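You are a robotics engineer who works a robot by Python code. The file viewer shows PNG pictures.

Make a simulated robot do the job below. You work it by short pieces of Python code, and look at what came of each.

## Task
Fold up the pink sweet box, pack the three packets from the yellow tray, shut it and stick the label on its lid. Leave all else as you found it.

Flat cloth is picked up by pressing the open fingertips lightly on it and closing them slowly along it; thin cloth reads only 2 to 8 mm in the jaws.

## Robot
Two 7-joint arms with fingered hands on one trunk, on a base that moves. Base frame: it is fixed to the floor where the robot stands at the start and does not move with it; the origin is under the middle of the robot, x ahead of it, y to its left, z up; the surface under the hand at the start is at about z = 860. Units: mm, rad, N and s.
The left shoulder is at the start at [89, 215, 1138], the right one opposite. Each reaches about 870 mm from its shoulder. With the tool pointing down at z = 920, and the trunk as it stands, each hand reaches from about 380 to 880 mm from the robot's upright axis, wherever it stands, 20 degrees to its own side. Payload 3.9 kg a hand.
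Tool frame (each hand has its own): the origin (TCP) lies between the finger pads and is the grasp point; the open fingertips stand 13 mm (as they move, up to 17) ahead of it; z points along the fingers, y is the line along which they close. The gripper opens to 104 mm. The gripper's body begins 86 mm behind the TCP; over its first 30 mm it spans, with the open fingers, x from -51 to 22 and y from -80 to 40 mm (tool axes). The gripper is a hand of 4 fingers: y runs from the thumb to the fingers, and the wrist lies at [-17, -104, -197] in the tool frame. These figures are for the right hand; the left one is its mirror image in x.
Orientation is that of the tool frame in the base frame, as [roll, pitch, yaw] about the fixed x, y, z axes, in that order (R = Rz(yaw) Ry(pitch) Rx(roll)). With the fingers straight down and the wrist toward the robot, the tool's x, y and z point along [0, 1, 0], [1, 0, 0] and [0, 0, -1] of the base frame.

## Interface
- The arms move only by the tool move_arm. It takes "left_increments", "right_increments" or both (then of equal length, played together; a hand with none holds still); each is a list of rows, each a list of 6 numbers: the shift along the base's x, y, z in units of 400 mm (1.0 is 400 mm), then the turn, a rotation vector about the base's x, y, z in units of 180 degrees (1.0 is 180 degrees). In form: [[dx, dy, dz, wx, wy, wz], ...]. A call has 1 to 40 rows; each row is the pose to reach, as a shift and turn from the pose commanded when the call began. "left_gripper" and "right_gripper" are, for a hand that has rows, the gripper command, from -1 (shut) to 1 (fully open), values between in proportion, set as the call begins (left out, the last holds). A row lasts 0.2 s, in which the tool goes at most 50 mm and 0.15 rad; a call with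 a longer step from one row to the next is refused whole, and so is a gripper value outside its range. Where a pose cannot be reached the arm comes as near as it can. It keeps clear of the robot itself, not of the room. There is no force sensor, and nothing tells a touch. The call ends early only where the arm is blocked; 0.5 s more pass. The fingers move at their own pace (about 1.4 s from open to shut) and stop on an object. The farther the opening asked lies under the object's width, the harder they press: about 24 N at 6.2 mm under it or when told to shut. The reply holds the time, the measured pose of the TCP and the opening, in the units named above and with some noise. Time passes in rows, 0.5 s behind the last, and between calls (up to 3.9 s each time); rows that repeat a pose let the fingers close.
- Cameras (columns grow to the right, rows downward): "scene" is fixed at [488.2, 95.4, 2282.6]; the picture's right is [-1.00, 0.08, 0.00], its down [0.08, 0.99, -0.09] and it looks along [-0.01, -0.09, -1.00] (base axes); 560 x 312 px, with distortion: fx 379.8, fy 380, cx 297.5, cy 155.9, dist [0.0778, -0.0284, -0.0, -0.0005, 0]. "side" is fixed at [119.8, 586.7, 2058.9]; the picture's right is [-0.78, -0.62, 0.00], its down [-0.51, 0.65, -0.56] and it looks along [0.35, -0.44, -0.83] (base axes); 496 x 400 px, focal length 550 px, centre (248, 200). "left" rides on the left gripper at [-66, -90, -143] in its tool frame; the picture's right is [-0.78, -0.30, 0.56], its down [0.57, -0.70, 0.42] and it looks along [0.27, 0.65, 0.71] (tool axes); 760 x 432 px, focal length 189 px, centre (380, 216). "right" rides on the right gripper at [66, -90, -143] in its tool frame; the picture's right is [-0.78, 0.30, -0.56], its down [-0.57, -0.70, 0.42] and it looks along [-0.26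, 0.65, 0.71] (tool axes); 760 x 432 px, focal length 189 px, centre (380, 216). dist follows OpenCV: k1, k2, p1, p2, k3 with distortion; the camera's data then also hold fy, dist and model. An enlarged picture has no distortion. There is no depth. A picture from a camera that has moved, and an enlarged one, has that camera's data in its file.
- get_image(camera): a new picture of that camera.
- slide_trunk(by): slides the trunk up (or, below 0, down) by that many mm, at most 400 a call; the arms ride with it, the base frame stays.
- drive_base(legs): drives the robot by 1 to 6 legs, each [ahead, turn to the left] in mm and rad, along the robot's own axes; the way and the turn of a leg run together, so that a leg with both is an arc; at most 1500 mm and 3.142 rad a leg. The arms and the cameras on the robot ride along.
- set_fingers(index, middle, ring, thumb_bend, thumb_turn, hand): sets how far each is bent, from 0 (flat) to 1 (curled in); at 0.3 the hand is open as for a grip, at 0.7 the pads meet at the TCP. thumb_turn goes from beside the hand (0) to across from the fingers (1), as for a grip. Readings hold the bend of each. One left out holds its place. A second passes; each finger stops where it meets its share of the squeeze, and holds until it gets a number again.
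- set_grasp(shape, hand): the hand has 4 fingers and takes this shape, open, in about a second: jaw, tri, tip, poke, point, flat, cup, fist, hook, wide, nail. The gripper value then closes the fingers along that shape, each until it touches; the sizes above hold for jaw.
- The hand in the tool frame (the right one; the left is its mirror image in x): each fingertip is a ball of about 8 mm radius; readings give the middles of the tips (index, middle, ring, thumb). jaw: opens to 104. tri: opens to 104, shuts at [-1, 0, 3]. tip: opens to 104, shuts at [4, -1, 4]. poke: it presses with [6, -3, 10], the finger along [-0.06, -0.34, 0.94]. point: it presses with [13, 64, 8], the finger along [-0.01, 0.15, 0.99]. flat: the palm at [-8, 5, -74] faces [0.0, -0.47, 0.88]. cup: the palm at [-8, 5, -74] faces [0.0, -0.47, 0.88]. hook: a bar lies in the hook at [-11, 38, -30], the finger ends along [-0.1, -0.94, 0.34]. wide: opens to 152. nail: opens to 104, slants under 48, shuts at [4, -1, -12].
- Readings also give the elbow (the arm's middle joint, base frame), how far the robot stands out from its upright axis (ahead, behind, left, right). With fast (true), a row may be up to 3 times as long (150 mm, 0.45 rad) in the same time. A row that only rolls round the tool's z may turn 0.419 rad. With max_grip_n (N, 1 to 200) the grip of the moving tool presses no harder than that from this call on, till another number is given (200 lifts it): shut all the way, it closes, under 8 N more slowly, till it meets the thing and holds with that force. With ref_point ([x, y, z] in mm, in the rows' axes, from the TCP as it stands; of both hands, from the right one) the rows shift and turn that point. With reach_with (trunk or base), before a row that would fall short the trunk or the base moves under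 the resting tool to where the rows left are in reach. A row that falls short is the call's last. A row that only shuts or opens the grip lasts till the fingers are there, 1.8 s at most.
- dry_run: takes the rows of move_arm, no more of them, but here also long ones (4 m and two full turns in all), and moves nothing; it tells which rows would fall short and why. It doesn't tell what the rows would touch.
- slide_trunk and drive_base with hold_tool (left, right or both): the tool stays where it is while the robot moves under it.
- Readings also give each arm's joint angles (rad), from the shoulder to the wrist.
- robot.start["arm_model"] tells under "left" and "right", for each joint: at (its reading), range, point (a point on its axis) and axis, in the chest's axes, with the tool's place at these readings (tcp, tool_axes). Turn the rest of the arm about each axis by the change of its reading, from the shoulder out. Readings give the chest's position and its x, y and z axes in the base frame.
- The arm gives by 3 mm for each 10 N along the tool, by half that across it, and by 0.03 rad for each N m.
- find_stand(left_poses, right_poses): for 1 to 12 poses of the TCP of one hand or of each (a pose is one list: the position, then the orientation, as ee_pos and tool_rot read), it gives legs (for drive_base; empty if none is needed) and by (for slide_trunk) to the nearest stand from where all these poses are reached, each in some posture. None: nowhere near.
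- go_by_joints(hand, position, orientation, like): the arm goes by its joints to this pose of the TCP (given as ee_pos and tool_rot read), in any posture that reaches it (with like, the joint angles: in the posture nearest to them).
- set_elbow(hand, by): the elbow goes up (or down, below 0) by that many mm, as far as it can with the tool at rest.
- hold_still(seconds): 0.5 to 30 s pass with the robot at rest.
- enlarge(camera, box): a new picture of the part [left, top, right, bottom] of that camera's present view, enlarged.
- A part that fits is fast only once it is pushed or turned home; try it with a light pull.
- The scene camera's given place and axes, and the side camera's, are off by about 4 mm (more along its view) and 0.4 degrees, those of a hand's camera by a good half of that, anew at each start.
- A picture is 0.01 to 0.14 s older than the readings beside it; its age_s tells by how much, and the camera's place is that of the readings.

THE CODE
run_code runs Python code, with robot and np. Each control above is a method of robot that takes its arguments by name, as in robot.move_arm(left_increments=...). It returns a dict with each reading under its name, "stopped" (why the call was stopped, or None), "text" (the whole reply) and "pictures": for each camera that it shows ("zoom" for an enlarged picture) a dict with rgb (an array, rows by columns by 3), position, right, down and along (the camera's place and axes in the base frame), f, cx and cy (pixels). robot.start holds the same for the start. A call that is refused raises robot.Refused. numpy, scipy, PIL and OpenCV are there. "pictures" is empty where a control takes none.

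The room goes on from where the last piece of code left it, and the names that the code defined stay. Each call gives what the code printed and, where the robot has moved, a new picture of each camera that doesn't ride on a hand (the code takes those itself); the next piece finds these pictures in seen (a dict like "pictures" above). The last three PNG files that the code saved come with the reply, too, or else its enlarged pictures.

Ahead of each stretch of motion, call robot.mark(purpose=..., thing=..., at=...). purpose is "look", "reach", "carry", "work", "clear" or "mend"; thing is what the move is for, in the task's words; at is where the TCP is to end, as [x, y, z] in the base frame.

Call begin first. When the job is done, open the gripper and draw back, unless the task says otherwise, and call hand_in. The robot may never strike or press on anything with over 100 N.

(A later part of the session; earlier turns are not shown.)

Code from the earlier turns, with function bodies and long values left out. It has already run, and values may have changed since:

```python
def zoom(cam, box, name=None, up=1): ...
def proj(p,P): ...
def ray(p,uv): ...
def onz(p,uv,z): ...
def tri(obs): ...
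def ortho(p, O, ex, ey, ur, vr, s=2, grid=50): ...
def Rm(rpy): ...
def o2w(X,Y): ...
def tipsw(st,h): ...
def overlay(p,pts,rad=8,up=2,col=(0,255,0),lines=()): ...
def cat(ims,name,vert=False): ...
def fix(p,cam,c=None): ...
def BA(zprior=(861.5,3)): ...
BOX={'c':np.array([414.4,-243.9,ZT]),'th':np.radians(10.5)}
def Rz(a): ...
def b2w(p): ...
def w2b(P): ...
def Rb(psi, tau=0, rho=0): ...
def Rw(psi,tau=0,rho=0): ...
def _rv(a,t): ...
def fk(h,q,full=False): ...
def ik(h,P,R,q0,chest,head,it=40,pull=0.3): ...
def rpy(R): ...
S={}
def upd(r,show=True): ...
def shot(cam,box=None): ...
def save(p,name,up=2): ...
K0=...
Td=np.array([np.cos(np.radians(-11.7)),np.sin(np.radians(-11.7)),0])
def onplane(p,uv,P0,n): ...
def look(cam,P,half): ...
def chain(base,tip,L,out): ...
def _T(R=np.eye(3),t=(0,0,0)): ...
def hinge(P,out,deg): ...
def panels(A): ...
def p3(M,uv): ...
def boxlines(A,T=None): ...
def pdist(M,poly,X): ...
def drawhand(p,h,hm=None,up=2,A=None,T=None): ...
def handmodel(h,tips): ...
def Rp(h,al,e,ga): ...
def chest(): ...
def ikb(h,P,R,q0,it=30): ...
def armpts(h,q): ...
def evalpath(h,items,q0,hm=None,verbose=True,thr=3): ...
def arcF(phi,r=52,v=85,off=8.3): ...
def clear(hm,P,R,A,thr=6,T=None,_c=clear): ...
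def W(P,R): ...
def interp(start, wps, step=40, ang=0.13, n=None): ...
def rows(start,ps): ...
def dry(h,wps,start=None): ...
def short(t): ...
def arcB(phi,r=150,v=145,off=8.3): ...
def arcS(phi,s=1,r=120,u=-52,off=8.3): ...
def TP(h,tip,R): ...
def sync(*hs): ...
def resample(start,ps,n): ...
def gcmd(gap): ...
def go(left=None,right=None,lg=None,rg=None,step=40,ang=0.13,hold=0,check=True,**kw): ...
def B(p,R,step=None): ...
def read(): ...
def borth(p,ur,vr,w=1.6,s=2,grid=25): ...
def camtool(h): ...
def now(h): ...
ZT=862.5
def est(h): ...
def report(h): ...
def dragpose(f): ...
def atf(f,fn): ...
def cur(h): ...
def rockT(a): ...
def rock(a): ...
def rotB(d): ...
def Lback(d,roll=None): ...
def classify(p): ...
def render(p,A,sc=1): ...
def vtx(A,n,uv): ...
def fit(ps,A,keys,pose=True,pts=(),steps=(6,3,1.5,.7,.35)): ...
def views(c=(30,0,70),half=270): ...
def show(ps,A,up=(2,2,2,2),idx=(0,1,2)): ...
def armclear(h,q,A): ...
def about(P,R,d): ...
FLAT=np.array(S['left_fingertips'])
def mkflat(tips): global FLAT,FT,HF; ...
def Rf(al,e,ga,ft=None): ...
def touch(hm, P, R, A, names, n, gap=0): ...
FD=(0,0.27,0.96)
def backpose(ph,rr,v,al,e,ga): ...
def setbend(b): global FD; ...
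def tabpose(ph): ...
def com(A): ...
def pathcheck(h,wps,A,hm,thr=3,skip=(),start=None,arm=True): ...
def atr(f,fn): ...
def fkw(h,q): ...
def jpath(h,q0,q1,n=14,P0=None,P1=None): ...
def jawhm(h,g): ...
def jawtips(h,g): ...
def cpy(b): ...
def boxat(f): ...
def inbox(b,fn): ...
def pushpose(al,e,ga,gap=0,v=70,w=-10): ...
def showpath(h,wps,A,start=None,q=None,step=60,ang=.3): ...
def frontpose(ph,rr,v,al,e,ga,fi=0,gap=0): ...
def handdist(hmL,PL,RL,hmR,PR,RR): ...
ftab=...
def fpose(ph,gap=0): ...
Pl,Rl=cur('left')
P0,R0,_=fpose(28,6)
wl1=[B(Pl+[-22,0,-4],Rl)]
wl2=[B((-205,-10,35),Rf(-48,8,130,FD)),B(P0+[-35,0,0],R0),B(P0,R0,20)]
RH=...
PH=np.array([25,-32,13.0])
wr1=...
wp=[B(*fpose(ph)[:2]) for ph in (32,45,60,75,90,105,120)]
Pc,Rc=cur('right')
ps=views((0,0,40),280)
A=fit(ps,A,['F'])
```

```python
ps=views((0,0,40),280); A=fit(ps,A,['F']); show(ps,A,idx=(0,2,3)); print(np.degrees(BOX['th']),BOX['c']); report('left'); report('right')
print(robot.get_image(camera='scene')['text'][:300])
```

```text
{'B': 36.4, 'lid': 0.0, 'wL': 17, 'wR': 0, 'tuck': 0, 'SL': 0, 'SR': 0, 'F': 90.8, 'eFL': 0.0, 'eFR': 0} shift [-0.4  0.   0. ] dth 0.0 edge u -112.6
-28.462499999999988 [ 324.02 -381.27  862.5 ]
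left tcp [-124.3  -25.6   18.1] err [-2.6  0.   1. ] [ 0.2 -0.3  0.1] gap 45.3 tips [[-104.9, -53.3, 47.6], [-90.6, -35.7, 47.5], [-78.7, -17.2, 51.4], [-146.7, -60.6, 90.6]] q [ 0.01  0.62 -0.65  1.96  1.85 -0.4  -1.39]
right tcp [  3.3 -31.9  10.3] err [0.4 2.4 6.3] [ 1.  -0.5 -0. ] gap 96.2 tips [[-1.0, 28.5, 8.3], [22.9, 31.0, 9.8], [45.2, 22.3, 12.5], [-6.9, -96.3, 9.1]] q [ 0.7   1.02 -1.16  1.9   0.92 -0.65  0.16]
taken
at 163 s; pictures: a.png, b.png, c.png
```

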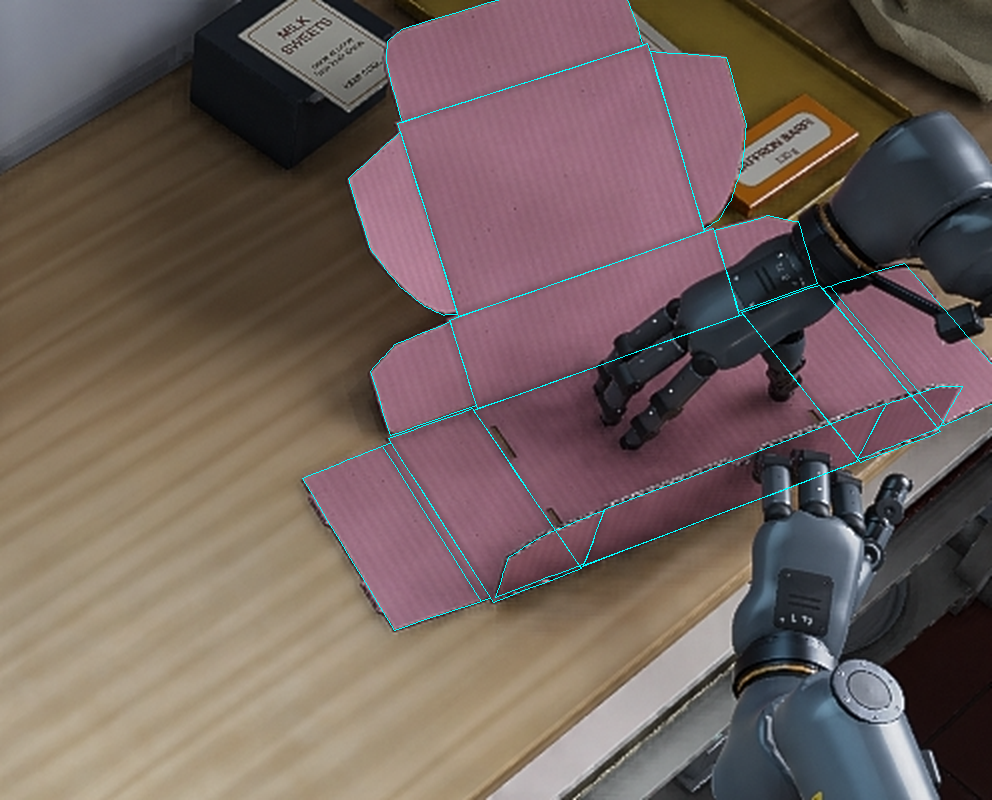

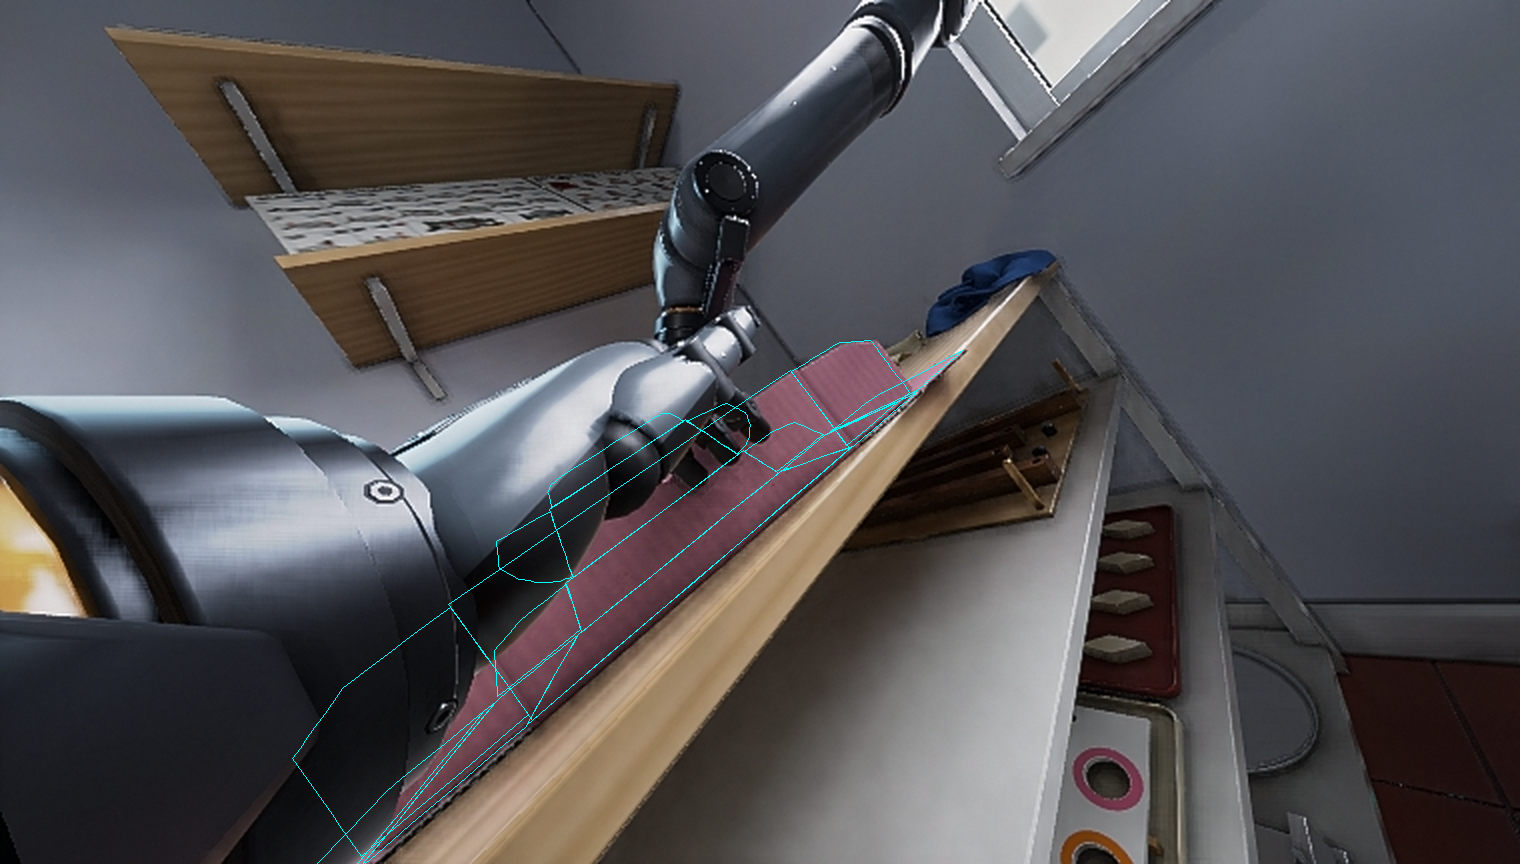

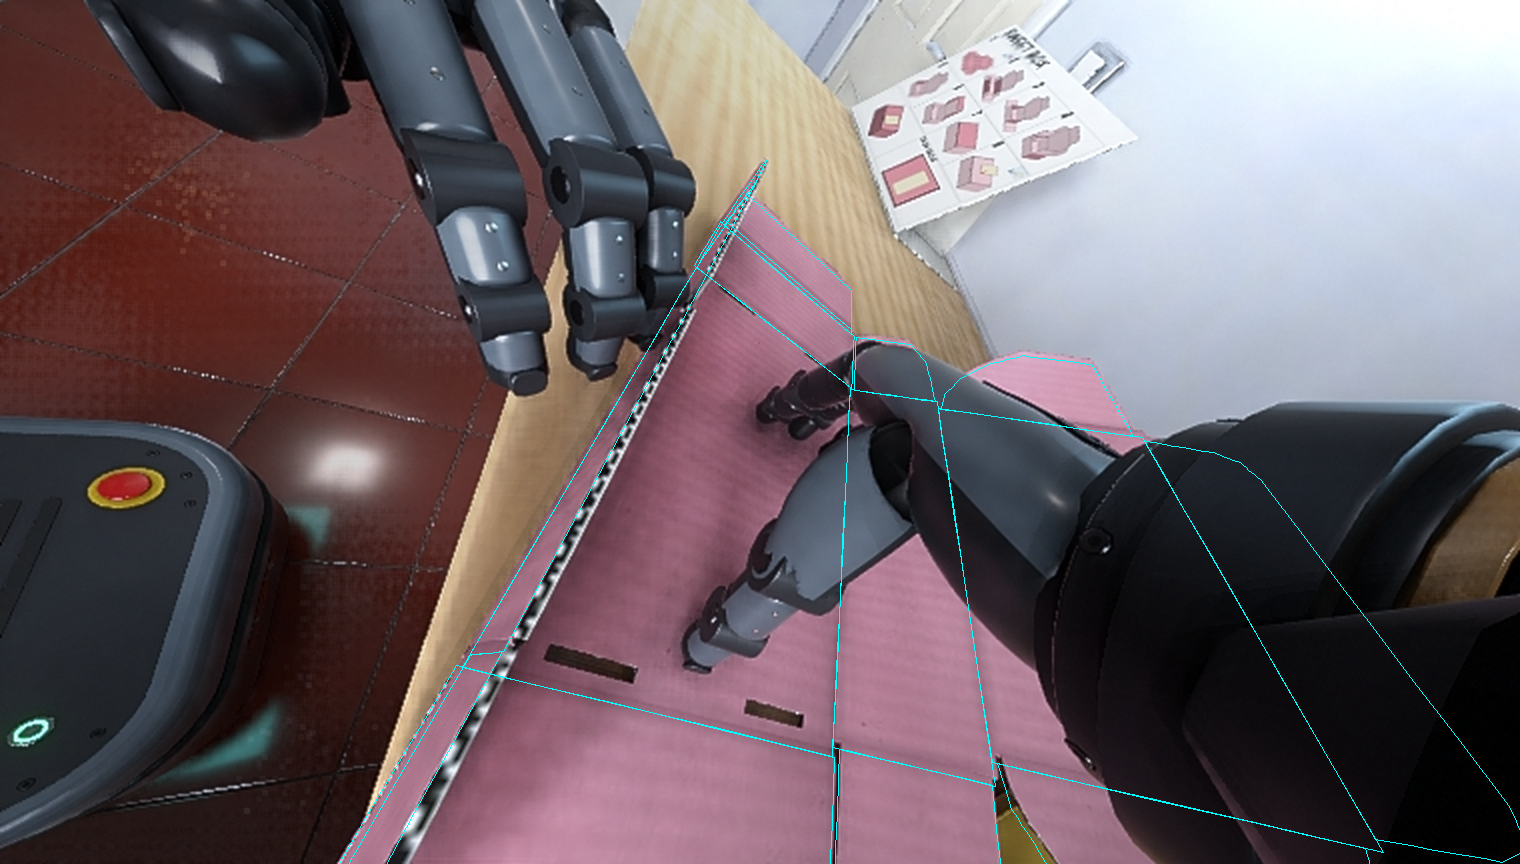

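```python
ftab=[(20,50,-18,-35,3,180),(50,50,-18,-35,12,180),(90,50,-18,-35,26,180),(105,50,-18,-35,33,180),(135,50,-18,-35,42,180),(178,48,-18,-35,52,180)]
hmR=handmodel('right',np.array(S['right_fingertips']))
for ph in (105,120,135,142):
    P,R,A_=fpose(ph); print(ph,(FLAT@R.T+P)[2].round(),clear(HF['left'],P,R,A_,3),handdist(HF['left'],P,R,hmR,*cur('right')),clear(hmR,*cur('right'),{'F':ph,'B':36},8))
wp=[B(*fpose(ph)[:2]) for ph in (105,118,130,141)]
robot.mark(purpose='work',thing='front wall of the sweet box',at=wp[-1][0].tolist())
go(left=wp,step=25,ang=0.15,check=False)
A['F']=138
ps=views((0,0,40),280); A=fit(ps,A,['F']); show(ps,A,idx=(0,2,3)); print(S['right_fingertips'])
```

```text
105 [-69. -18.  51.] {'ring3-F': -0.0} (49, 'ring3', 'index1') {'index3-base': -8.4, 'middle3-base': -7.1, 'ring3-base': -4.4, 'th3-base': -6.0, 'th3-SR': 7.5, 'index3-table': -6.6, 'middle3-table': -5.3, 'ring3-table': -2.6, 'th3-table': -4.2}
120 [-56. -18.  49.] {'ring3-F': 0.0} (37, 'ring2', 'index1') {'index3-base': -8.4, 'middle3-base': -7.1, 'ring3-base': -4.4, 'th3-base': -6.0, 'th3-SR': 7.5, 'index3-table': -6.6, 'middle3-table': -5.3, 'ring3-table': -2.6, 'th3-table': -4.2}
135 [-44. -18.  42.] {'ring3-F': -0.0} (27, 'ring2', 'index1') {'index3-base': -8.4, 'middle3-base': -7.1, 'ring3-base': -4.4, 'th3-base': -6.0, 'th1-F': 2.9, 'th2-F': 6.2, 'th3-SR': 7.5, 'index3-table': -6.6, 'middle3-table': -5.3, 'ring3-table': -2.6, 'th3-table': -4.2}
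142 [-40. -18.  38.] {'ring3-F': 0.0} (23, 'ring2', 'index1') {'index3-base': -8.4, 'middle3-base': -7.1, 'ring3-base': -4.4, 'th3-base': -6.0, 'index1-F': 3.8, 'index2-F': 5.3, 'th1-F': 0.5, 'th2-F': 0.9, 'th3-SR': 7.5, 'index3-table': -6.6, 'middle3-table': -5.3, 'ring3-table': -2.6, 'th3-table': -4.2}
t 164.4 rows 4
left tcp [-90.6 -25.8  16.3] err [-1.8 -0.8  3.1] [-0.2 -0.9 -0.1] gap 45.3 tips [[-67.2, -55.7, 40.2], [-53.2, -37.8, 39.9], [-45.7, -17.1, 42.3], [-102.8, -68.1, 87.4]] q [ 0.19  0.64 -0.86  1.95  1.13 -0.28 -0.6 ]
{'B': 36.4, 'lid': 0.0, 'wL': 17, 'wR': 0, 'tuck': 0, 'SL': 0, 'SR': 0, 'F': 131.9, 'eFL': 0.0, 'eFR': 0} shift [ 9.2 -3.1  0. ] dth 2.62 edge u -120.5
[[12.2, 59.3, 2.8], [-10.3, 57.8, 4.2], [-34.6, 59.2, 0.5], [0.0, -58.4, 0.6]]
at 165 s; pictures: scene, side, a.png, b.png, c.png
```

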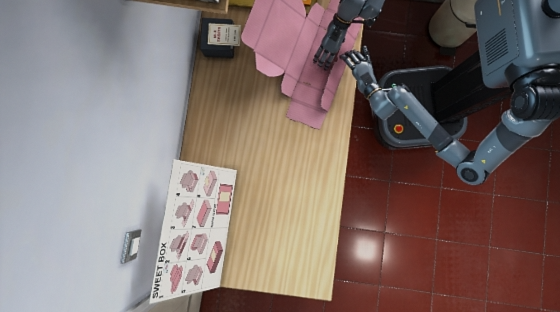

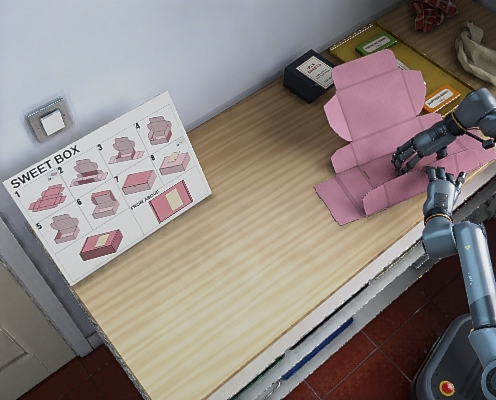

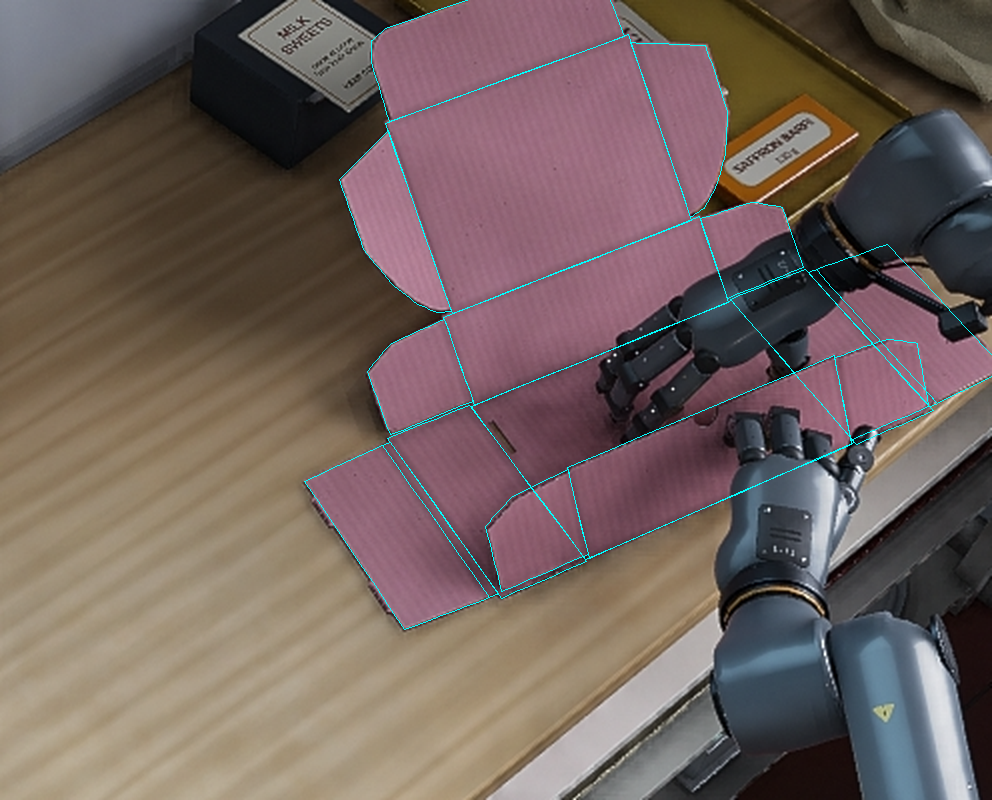

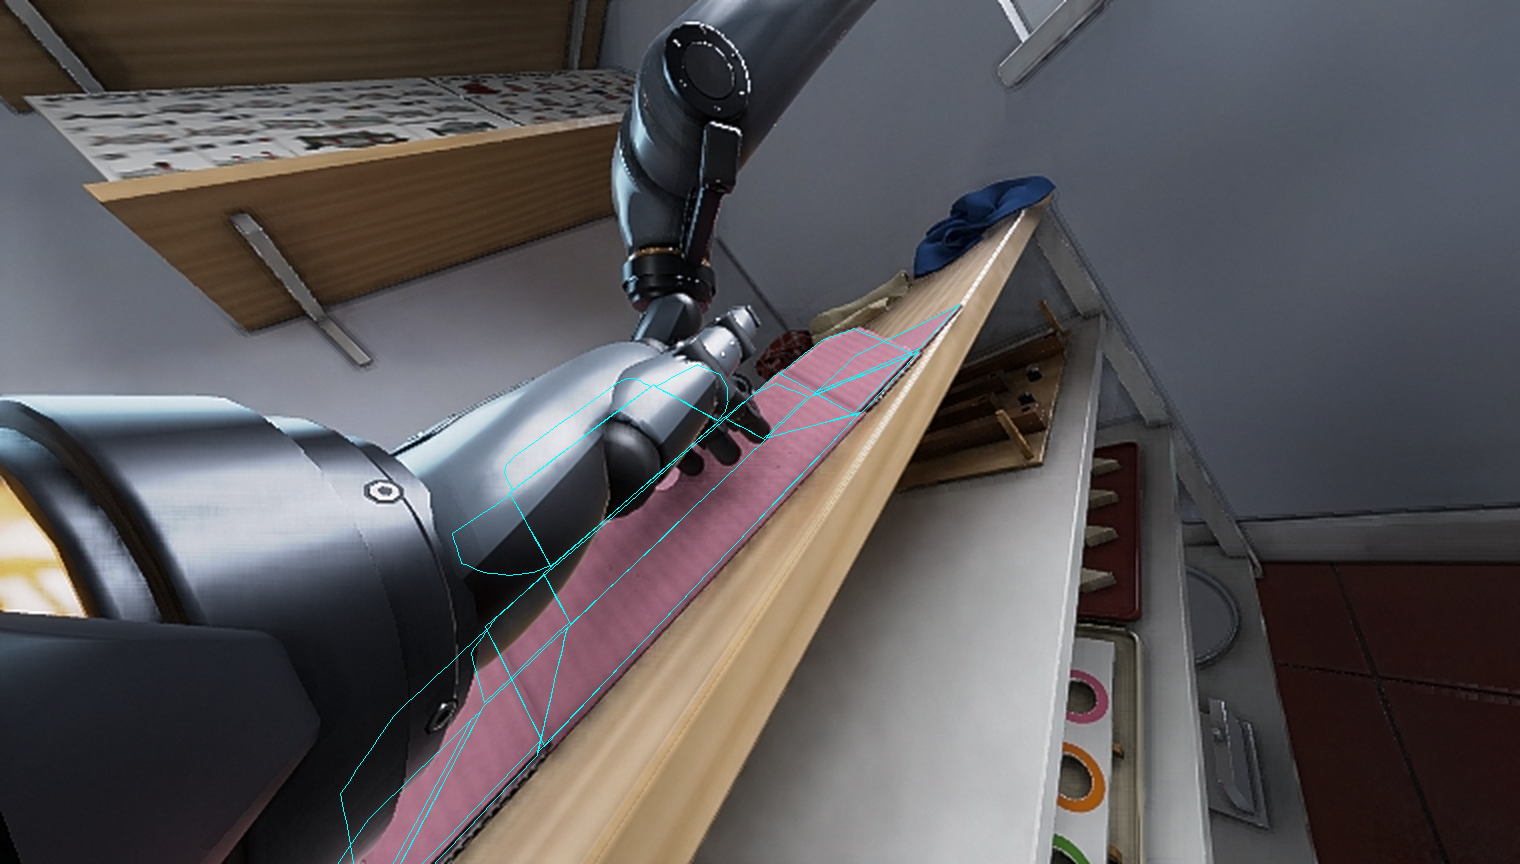

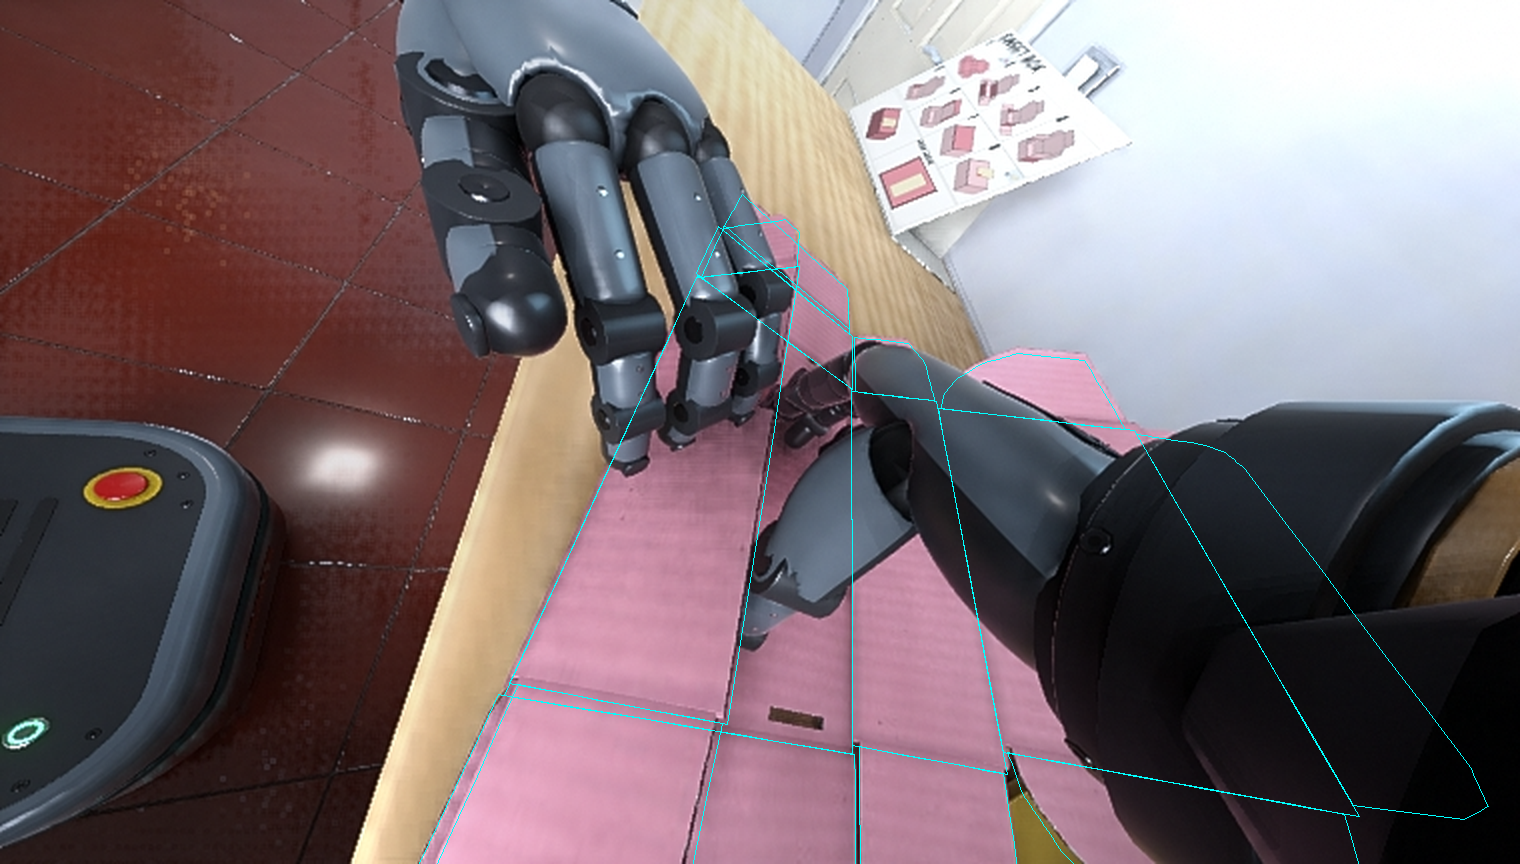

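```python
report('left'); print('tray gap',[round(463-b2w(vv)@Td) for vv in ((76,-182,0),(94,-182,0),(75,-256,0))])
ftab=[(90,50,-18,-30,22,180),(132,53,-17,-36,43,180),(155,53,-17,-30,40,180),(180,53,-17,-24,38,180)]
Pc,Rc=cur('right')
for ph in (134,145,160,172,178):
    P,R,A_=fpose(ph); print(ph,(FLAT@R.T+P)[:3].round().tolist(),clear(HF['left'],P,R,A_,3),handdist(HF['left'],P,R,hmR,Pc+[32,0,25],Rb(88,0)))
wl=[B(*fpose(ph)[:2]) for ph in (145,160,172,178)]
print(short(dry('left',wl))); showpath('left',wl,A)
```

```text
left tcp [-100.5  -18.3   16.5] err [-1.6 -0.8  3.2] [-0.2 -0.8 -0.1] gap 45.3 tips [[-78.4, -49.2, 40.3], [-63.6, -31.9, 40.0], [-55.2, -11.6, 42.5], [-114.5, -59.9, 87.5]] q [ 0.19  0.64 -0.86  1.95  1.13 -0.28 -0.6 ]
tray gap [31, 14, 50]
134 [[-67.0, -54.0, 43.0], [-54.0, -36.0, 43.0], [-43.0, -17.0, 45.0]] {'ring3-F': -0.0} (49, 'ring2', 'index1')
145 [[-57.0, -55.0, 36.0], [-46.0, -37.0, 37.0], [-35.0, -17.0, 38.0]] {'ring3-F': 0.0} (44, 'ring2', 'index1')
160 [[-46.0, -57.0, 25.0], [-36.0, -37.0, 26.0], [-27.0, -17.0, 27.0]] {'middle3-F': 1.8, 'ring3-F': -0.0} (41, 'ring2', 'index2')
172 [[-40.0, -58.0, 15.0], [-30.0, -38.0, 16.0], [-22.0, -17.0, 17.0]] {'index3-F': 0.4, 'middle3-F': 0.0, 'ring3-F': 0.3} (40, 'ring2', 'index2')
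178 [[-37.0, -58.0, 11.0], [-29.0, -38.0, 12.0], [-21.0, -17.0, 13.0]] {'index3-base': 1.3, 'middle3-base': 2.1, 'index3-F': -0.0, 'middle3-F': 0.6, 'ring3-F': 1.7} (41, 'ring2', 'index2')
every row is in reach
[-82. -27.  11.] 0 0.62 [ 0.11  0.49 -0.81  1.89  0.91 -0.29 -0.51] 160.0
[-73. -30.  -1.] 0 0.69 [ 0.07  0.4  -0.8   1.82  0.83 -0.23 -0.52] 153.0
[-67. -33. -12.] 0 0.74 [ 0.03  0.34 -0.79  1.78  0.78 -0.19 -0.53] 149.0
[-65. -34. -16.] 0 0.71 [ 0.01  0.31 -0.78  1.75  0.75 -0.17 -0.54] 148.0
at 168 s; pictures: scene, side
```

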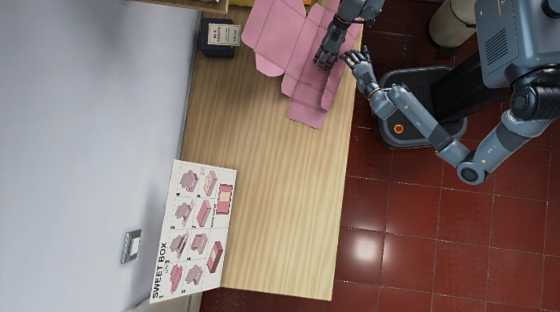

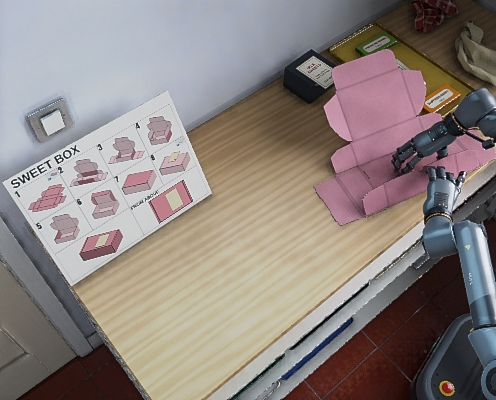

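```python
ftab=[(90,46,-13,-35,22,180),(128,44,-12,-38,43,180),(155,43,-12,-35,42,180),(180,47,-12,-30,42,180)]
wl=[B(*cur('left'))]+[B(*fpose(ph,2)[:2]) for ph in (140,156,170)]+[B(*fpose(178,1)[:2])]
wr=[B(Pc+[1,0,10],Rc),B(Pc+[18,0,22],Rc),B(Pc+[32,-4,28],Rb(88,0.3,-2))]+[B(Pc+[34,-4,28],Rb(88,0.3,-2))]*2
robot.mark(purpose='work',thing='front wall of the sweet box',at=wl[-1][0].tolist())
go(left=wl,right=wr,step=30,ang=0.15,check=False,hold=3)
A['F']=174
ps=views((0,0,40),280); A=fit(ps,A,['F']); show(ps,A,idx=(0,2,3)); print(S['left_fingertips'],S['right_fingertips']); report('left')
```

```text
t 169.3 rows 8
left tcp [-78.3 -23.1  -5.7] err [-3.7  0.1  7. ] [ 0.3 -2.   0.3] gap 45.3 tips [[-53.3, -50.8, 19.3], [-41.0, -31.7, 19.4], [-27.4, -15.2, 30.4], [-89.6, -65.9, 65.2]] q [ 0.08  0.44 -0.8   1.83  0.9  -0.24 -0.57]
right tcp [ 24.4 -35.5  33.8] err [-1.9 -0.6  1.8] [ 0.   0.1 -0.3] gap 100.6 tips [[14.4, 22.7, 30.5], [37.8, 23.8, 30.6], [61.3, 22.3, 34.9], [21.9, -95.2, 32.7]] q [ 0.83  1.05 -1.16  1.81  1.31 -0.68 -0.21]
{'B': 36.4, 'lid': 0.0, 'wL': 17, 'wR': 0, 'tuck': 0, 'SL': 0, 'SR': 0, 'F': 194.2, 'eFL': 0.0, 'eFR': 0} shift [30.1 -0.5  0. ] dth -3.93 edge u -149.6
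[[-10.8, 43.4, 3.9], [11.9, 44.0, 4.9], [33.2, 53.5, -0.8], [-41.1, 55.6, -46.9]] [[12.4, 57.8, 3.2], [-10.9, 59.8, 4.0], [-34.6, 59.2, 0.5], [0.2, -59.7, 0.8]]
left tcp [-106.6  -30.    -5.7] err [-3.7 -0.1  7. ] [ 0.4 -2.   0.3] gap 45.3 tips [[-79.8, -55.9, 19.3], [-68.8, -36.0, 19.4], [-56.3, -18.6, 30.4], [-115.0, -73.5, 65.2]] q [ 0.08  0.44 -0.8   1.83  0.9  -0.24 -0.57]
at 169 s; pictures: scene, side, a.png, b.png, c.png
```

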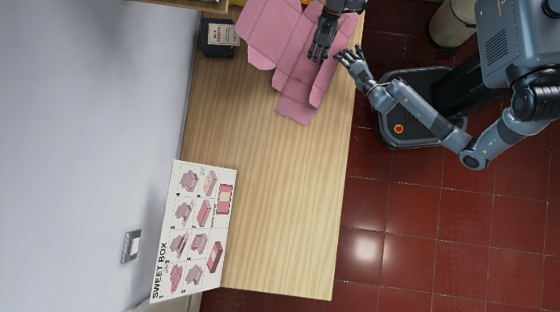

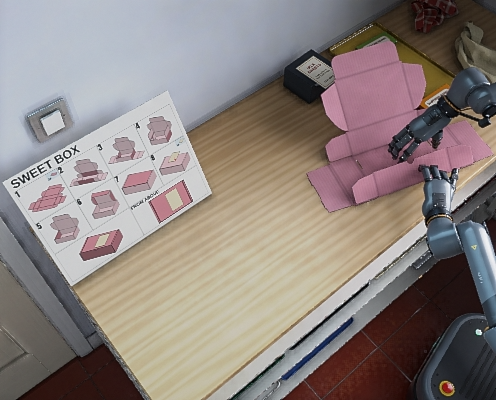

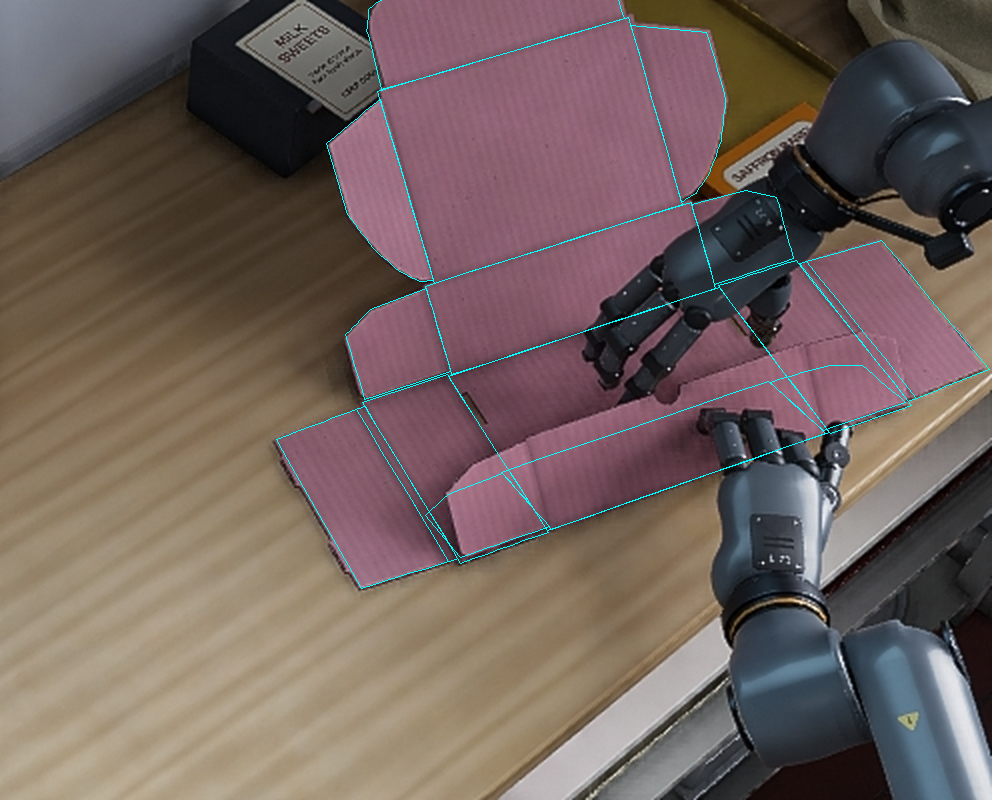

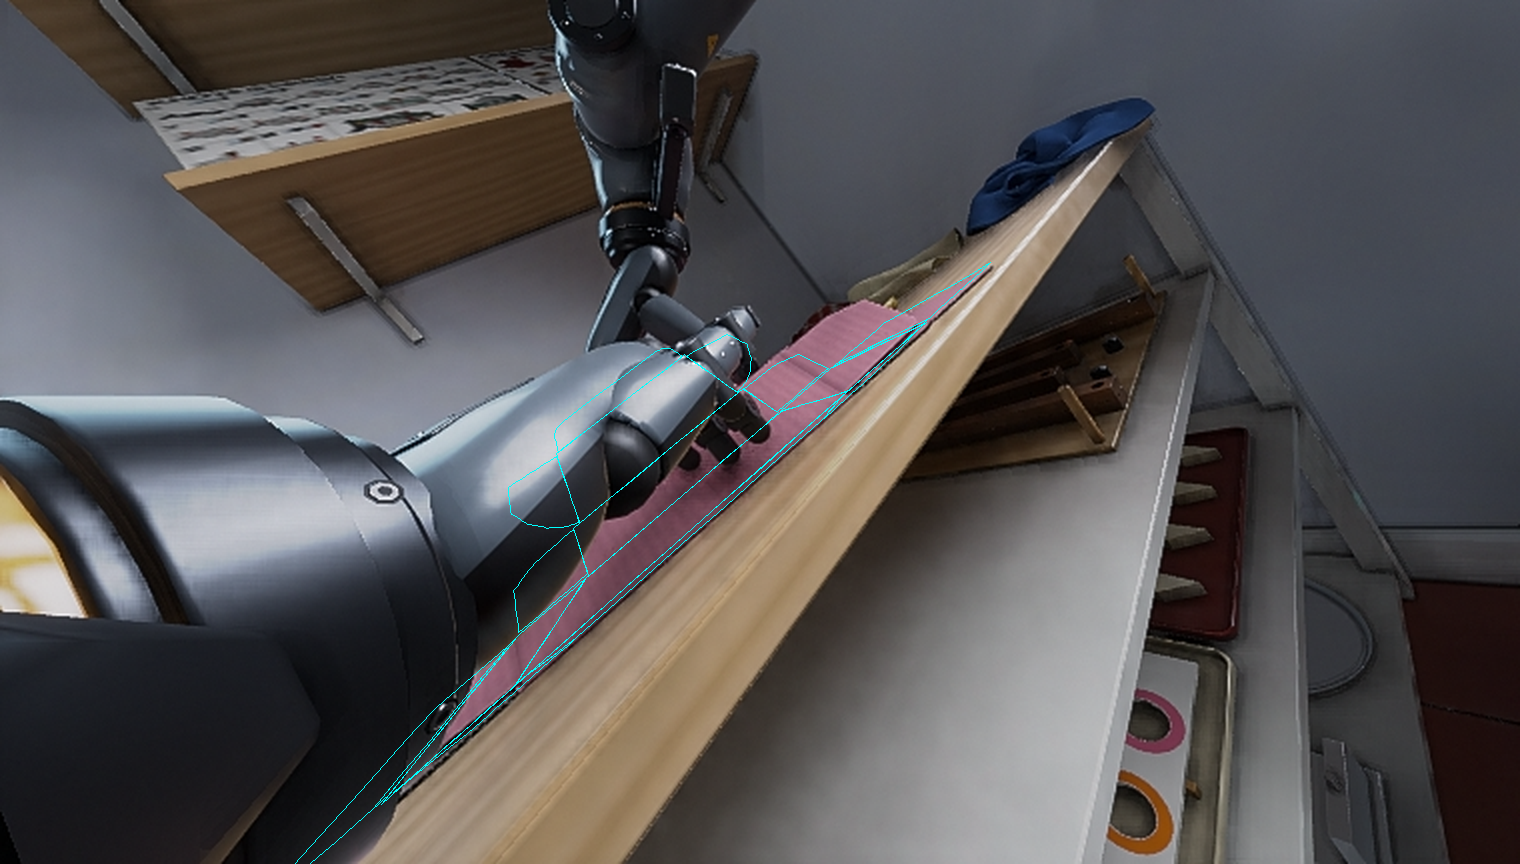

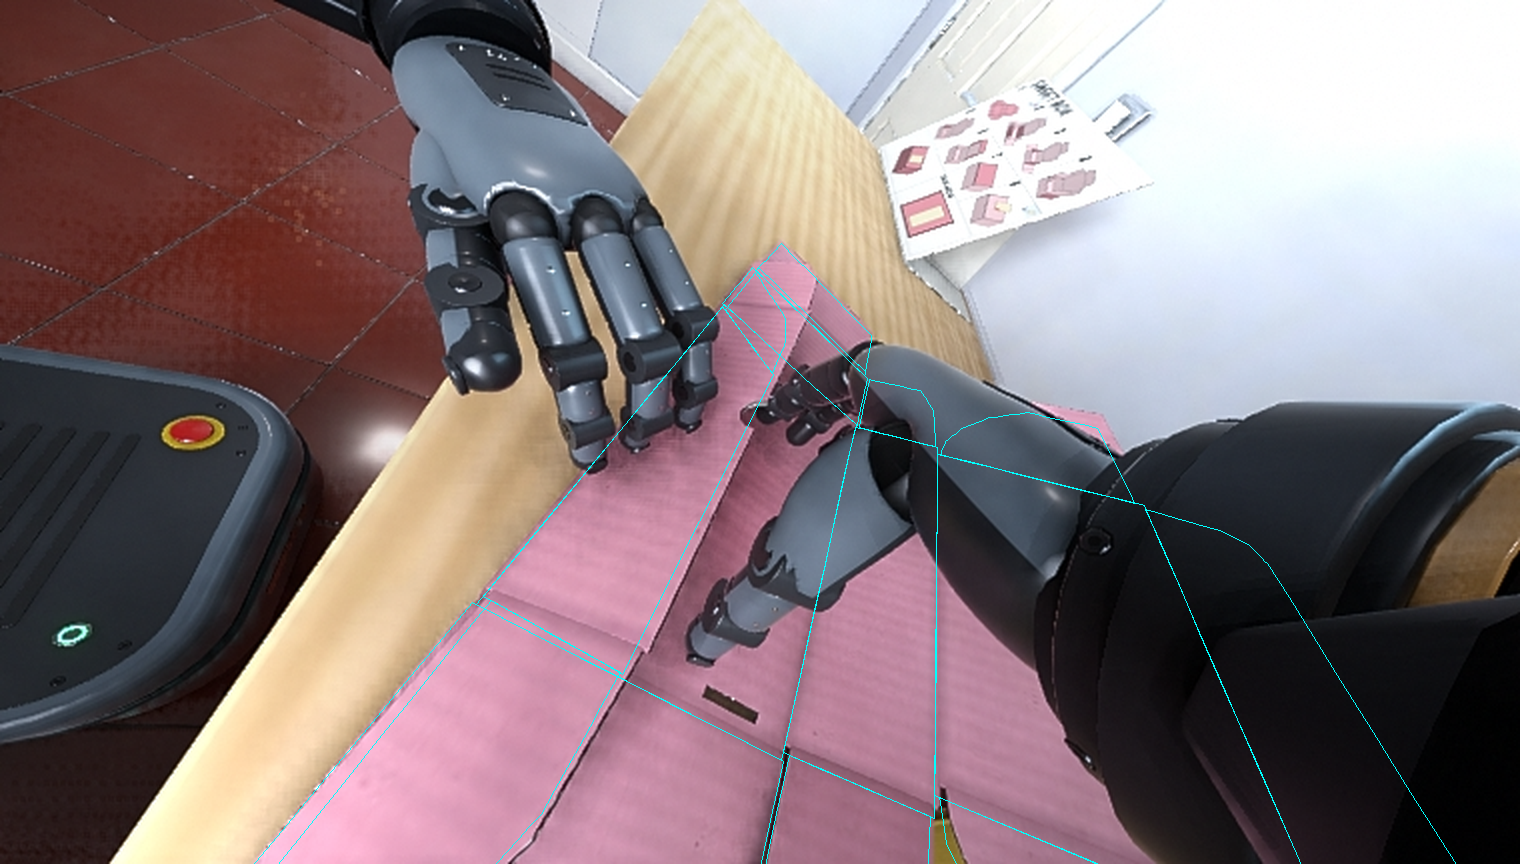

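```python
A['F']=135
ps=views((0,0,40),280); A=fit(ps,A,[]); show(ps,A,idx=(0,2,3)); report('right'); print(BOX,np.degrees(BOX['th']))
print('tray gap',[round(463-b2w(vv)@Td) for vv in ((76,-182,0),(94,-182,0),(75,-256,0))])
p=look('scene',np.array([430,-600,ZT]),130); overlay(p,[np.array([355,-572,ZT+15])],up=2,lines=boxlines(A)).save('a.png')
print(K0.keys())
```

```text
{'B': 36.4, 'lid': 0.0, 'wL': 17, 'wR': 0, 'tuck': 0, 'SL': 0, 'SR': 0, 'F': 135, 'eFL': 0.0, 'eFR': 0} shift [-0.   0.7  0. ] dth 0.0 edge u -149.8
right tcp [ -3.3 -36.   33.8] err [-1.9 -0.8  1.8] [ 0.   0.1 -0.3] gap 100.6 tips [[-17.3, 21.4, 30.5], [6.0, 24.1, 30.6], [29.6, 24.2, 34.9], [-1.7, -95.7, 32.7]] q [ 0.83  1.05 -1.16  1.81  1.31 -0.68 -0.21]
{'c': array([ 357.83, -401.32,  862.5 ]), 'th': np.float64(-0.5194536186248122)} -29.762499999999992
tray gap [15, -2, 39]
dict_keys(['trayD', 'labD', 'labS', 'R', 'L', 'signD', 'signS'])
at 169 s; pictures: b.png, c.png, a.png
```

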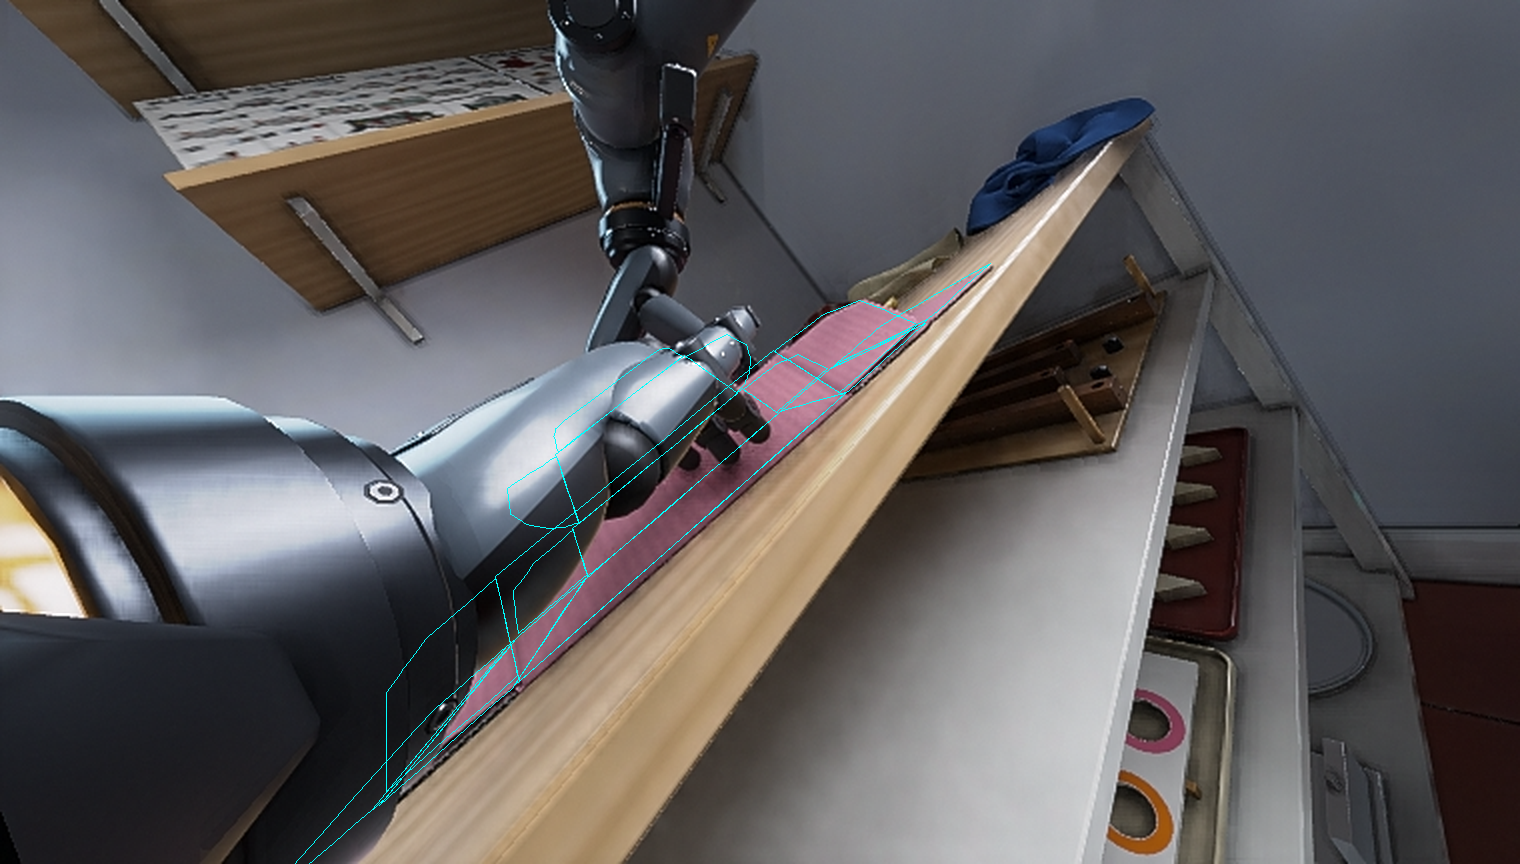

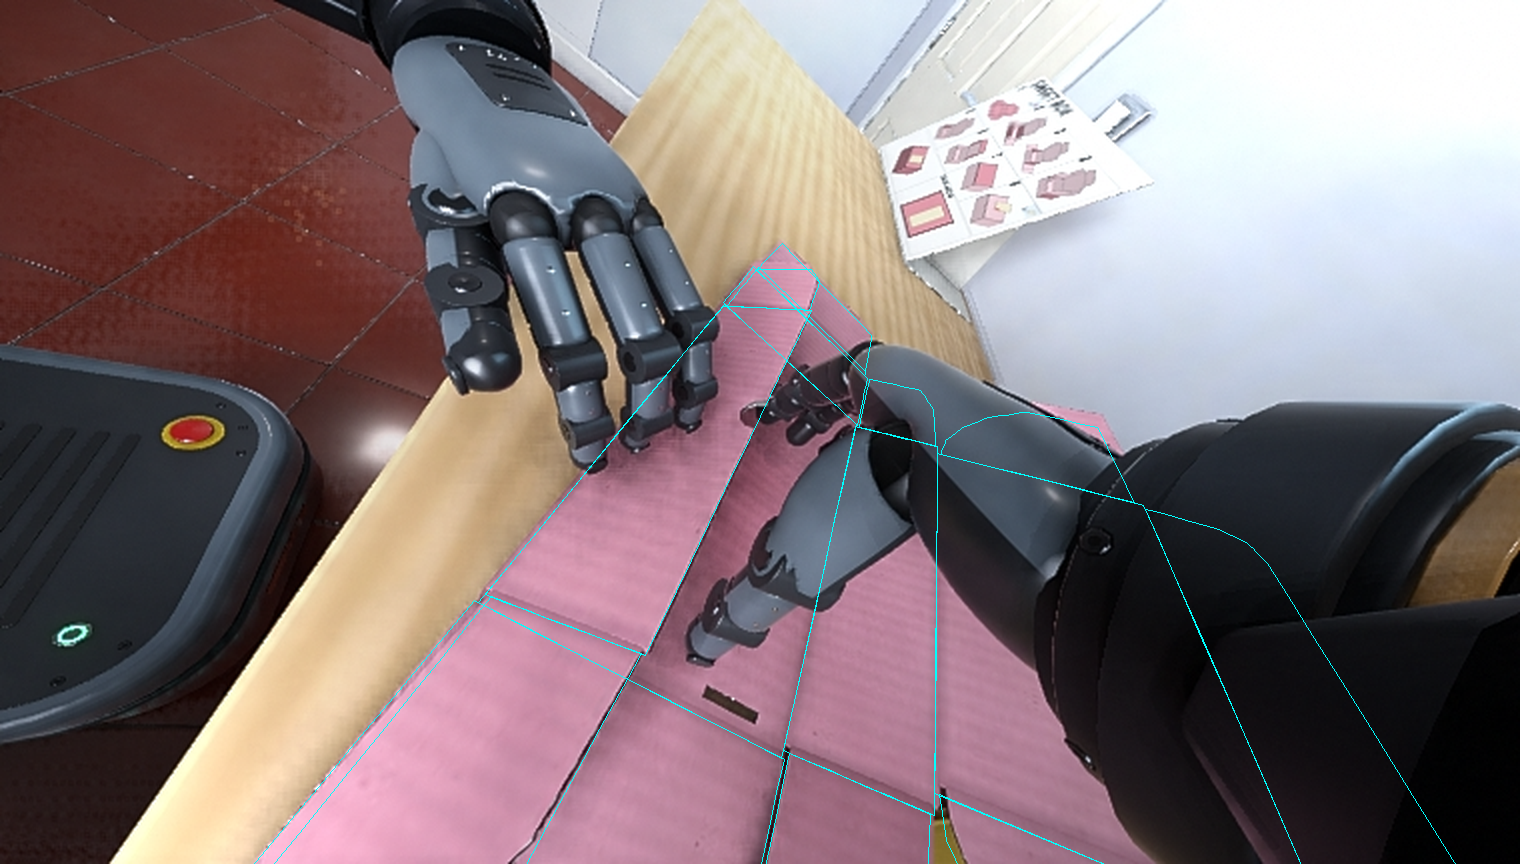

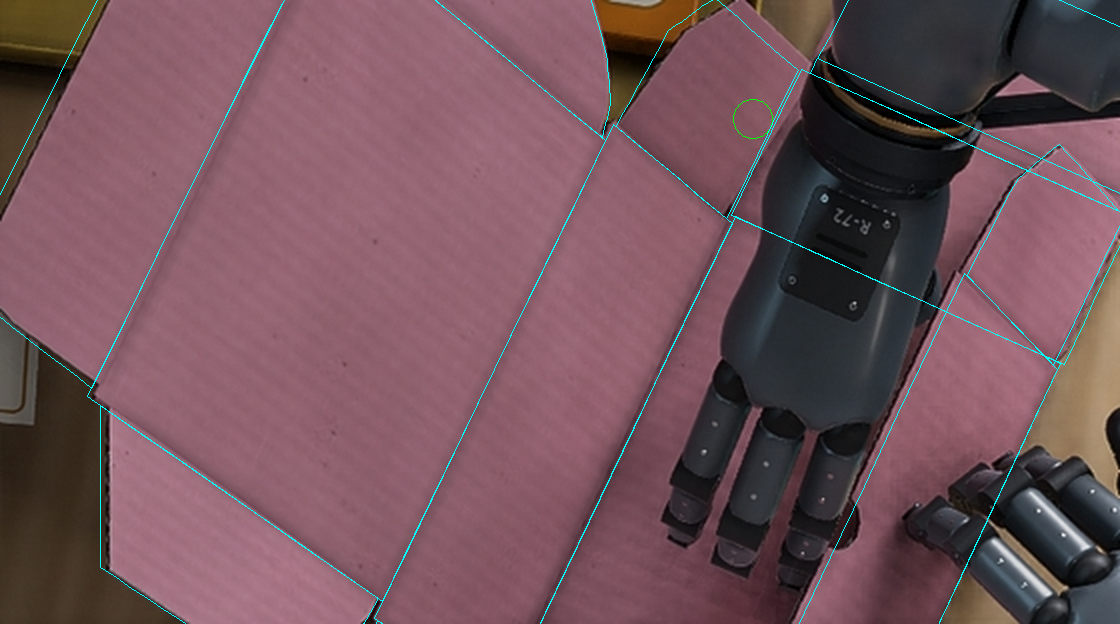

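```python
RH=Rb(88,0.2,-2); PH=np.array([22,-34,13.0])
wr=[B(PH+[0,0,12],RH,25),B(PH+[0,0,-4.5],RH,10)]
robot.mark(purpose='reach',thing='base of the sweet box',at=wr[-1][0].tolist())
go(right=wr,check=False)
ftab=[(40,50,-18,-30,12,180),(60,48,-18,-30,18,180),(90,44,-18,-30,28,180),(128,36,-18,-30,40,180)]
wl=[B(*fpose(ph,g)[:2]) for ph,g in ((126,2),(105,3),(85,3),(68,4),(55,6))]
robot.mark(purpose='clear',thing='front wall of the sweet box',at=wl[-1][0].tolist())
go(left=wl,step=30,ang=0.15)
A['F']=75
ps=views((0,0,40),280); A=fit(ps,A,['F','B','eBR']); show(ps,A,idx=(0,2,3)); print(S['left_fingertips'],S['right_fingertips']); report('left')
```

```text
t 170.2 rows 3
right tcp [ 20.6 -33.5  13.5] err [-1.4  0.5  5. ] [ 0.2 -0.1  0.1] gap 101.1 tips [[10.4, 26.3, 11.0], [33.6, 25.9, 10.3], [57.2, 24.5, 14.6], [18.5, -93.2, 12.3]] q [ 0.82  0.99 -1.16  1.7   1.3  -0.65 -0.21]
t 171.8 rows 5
left tcp [-148.8  -35.4   -7.8] err [-1.1  1.6 -1.3] [ 0.1  0.1 -0.2] gap 45.4 tips [[-134.9, -56.0, 29.6], [-122.5, -36.9, 29.8], [-115.6, -15.9, 31.3], [-185.2, -61.8, 62.6]] q [ 0.48  0.73 -1.5   1.64  0.96  0.8  -0.3 ]
{'B': 41.7, 'lid': 0.0, 'wL': 17, 'wR': 0, 'tuck': 0, 'SL': 0, 'SR': 0, 'F': 75.0, 'eFL': 0.0, 'eFR': 0, 'eBR': 21.3} shift [12.8  4.9  0. ] dth -4.04 edge u -163.5
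[[-10.8, 43.4, 3.9], [11.9, 44.0, 4.9], [33.5, 43.4, 0.1], [-41.1, 55.6, -46.9]] [[12.3, 59.4, 2.4], [-10.9, 59.8, 4.0], [-34.6, 59.2, 0.5], [0.2, -59.7, 0.8]]
left tcp [-158.4  -51.5   -7.8] err [-1.3  1.5 -1.3] [ 0.1  0.1 -0.2] gap 45.4 tips [[-143.1, -71.1, 29.6], [-132.1, -51.2, 29.8], [-126.7, -29.8, 31.3], [-192.9, -80.5, 62.6]] q [ 0.48  0.73 -1.5   1.64  0.96  0.8  -0.3 ]
at 172 s; pictures: scene, side, a.png, b.png, c.png
```

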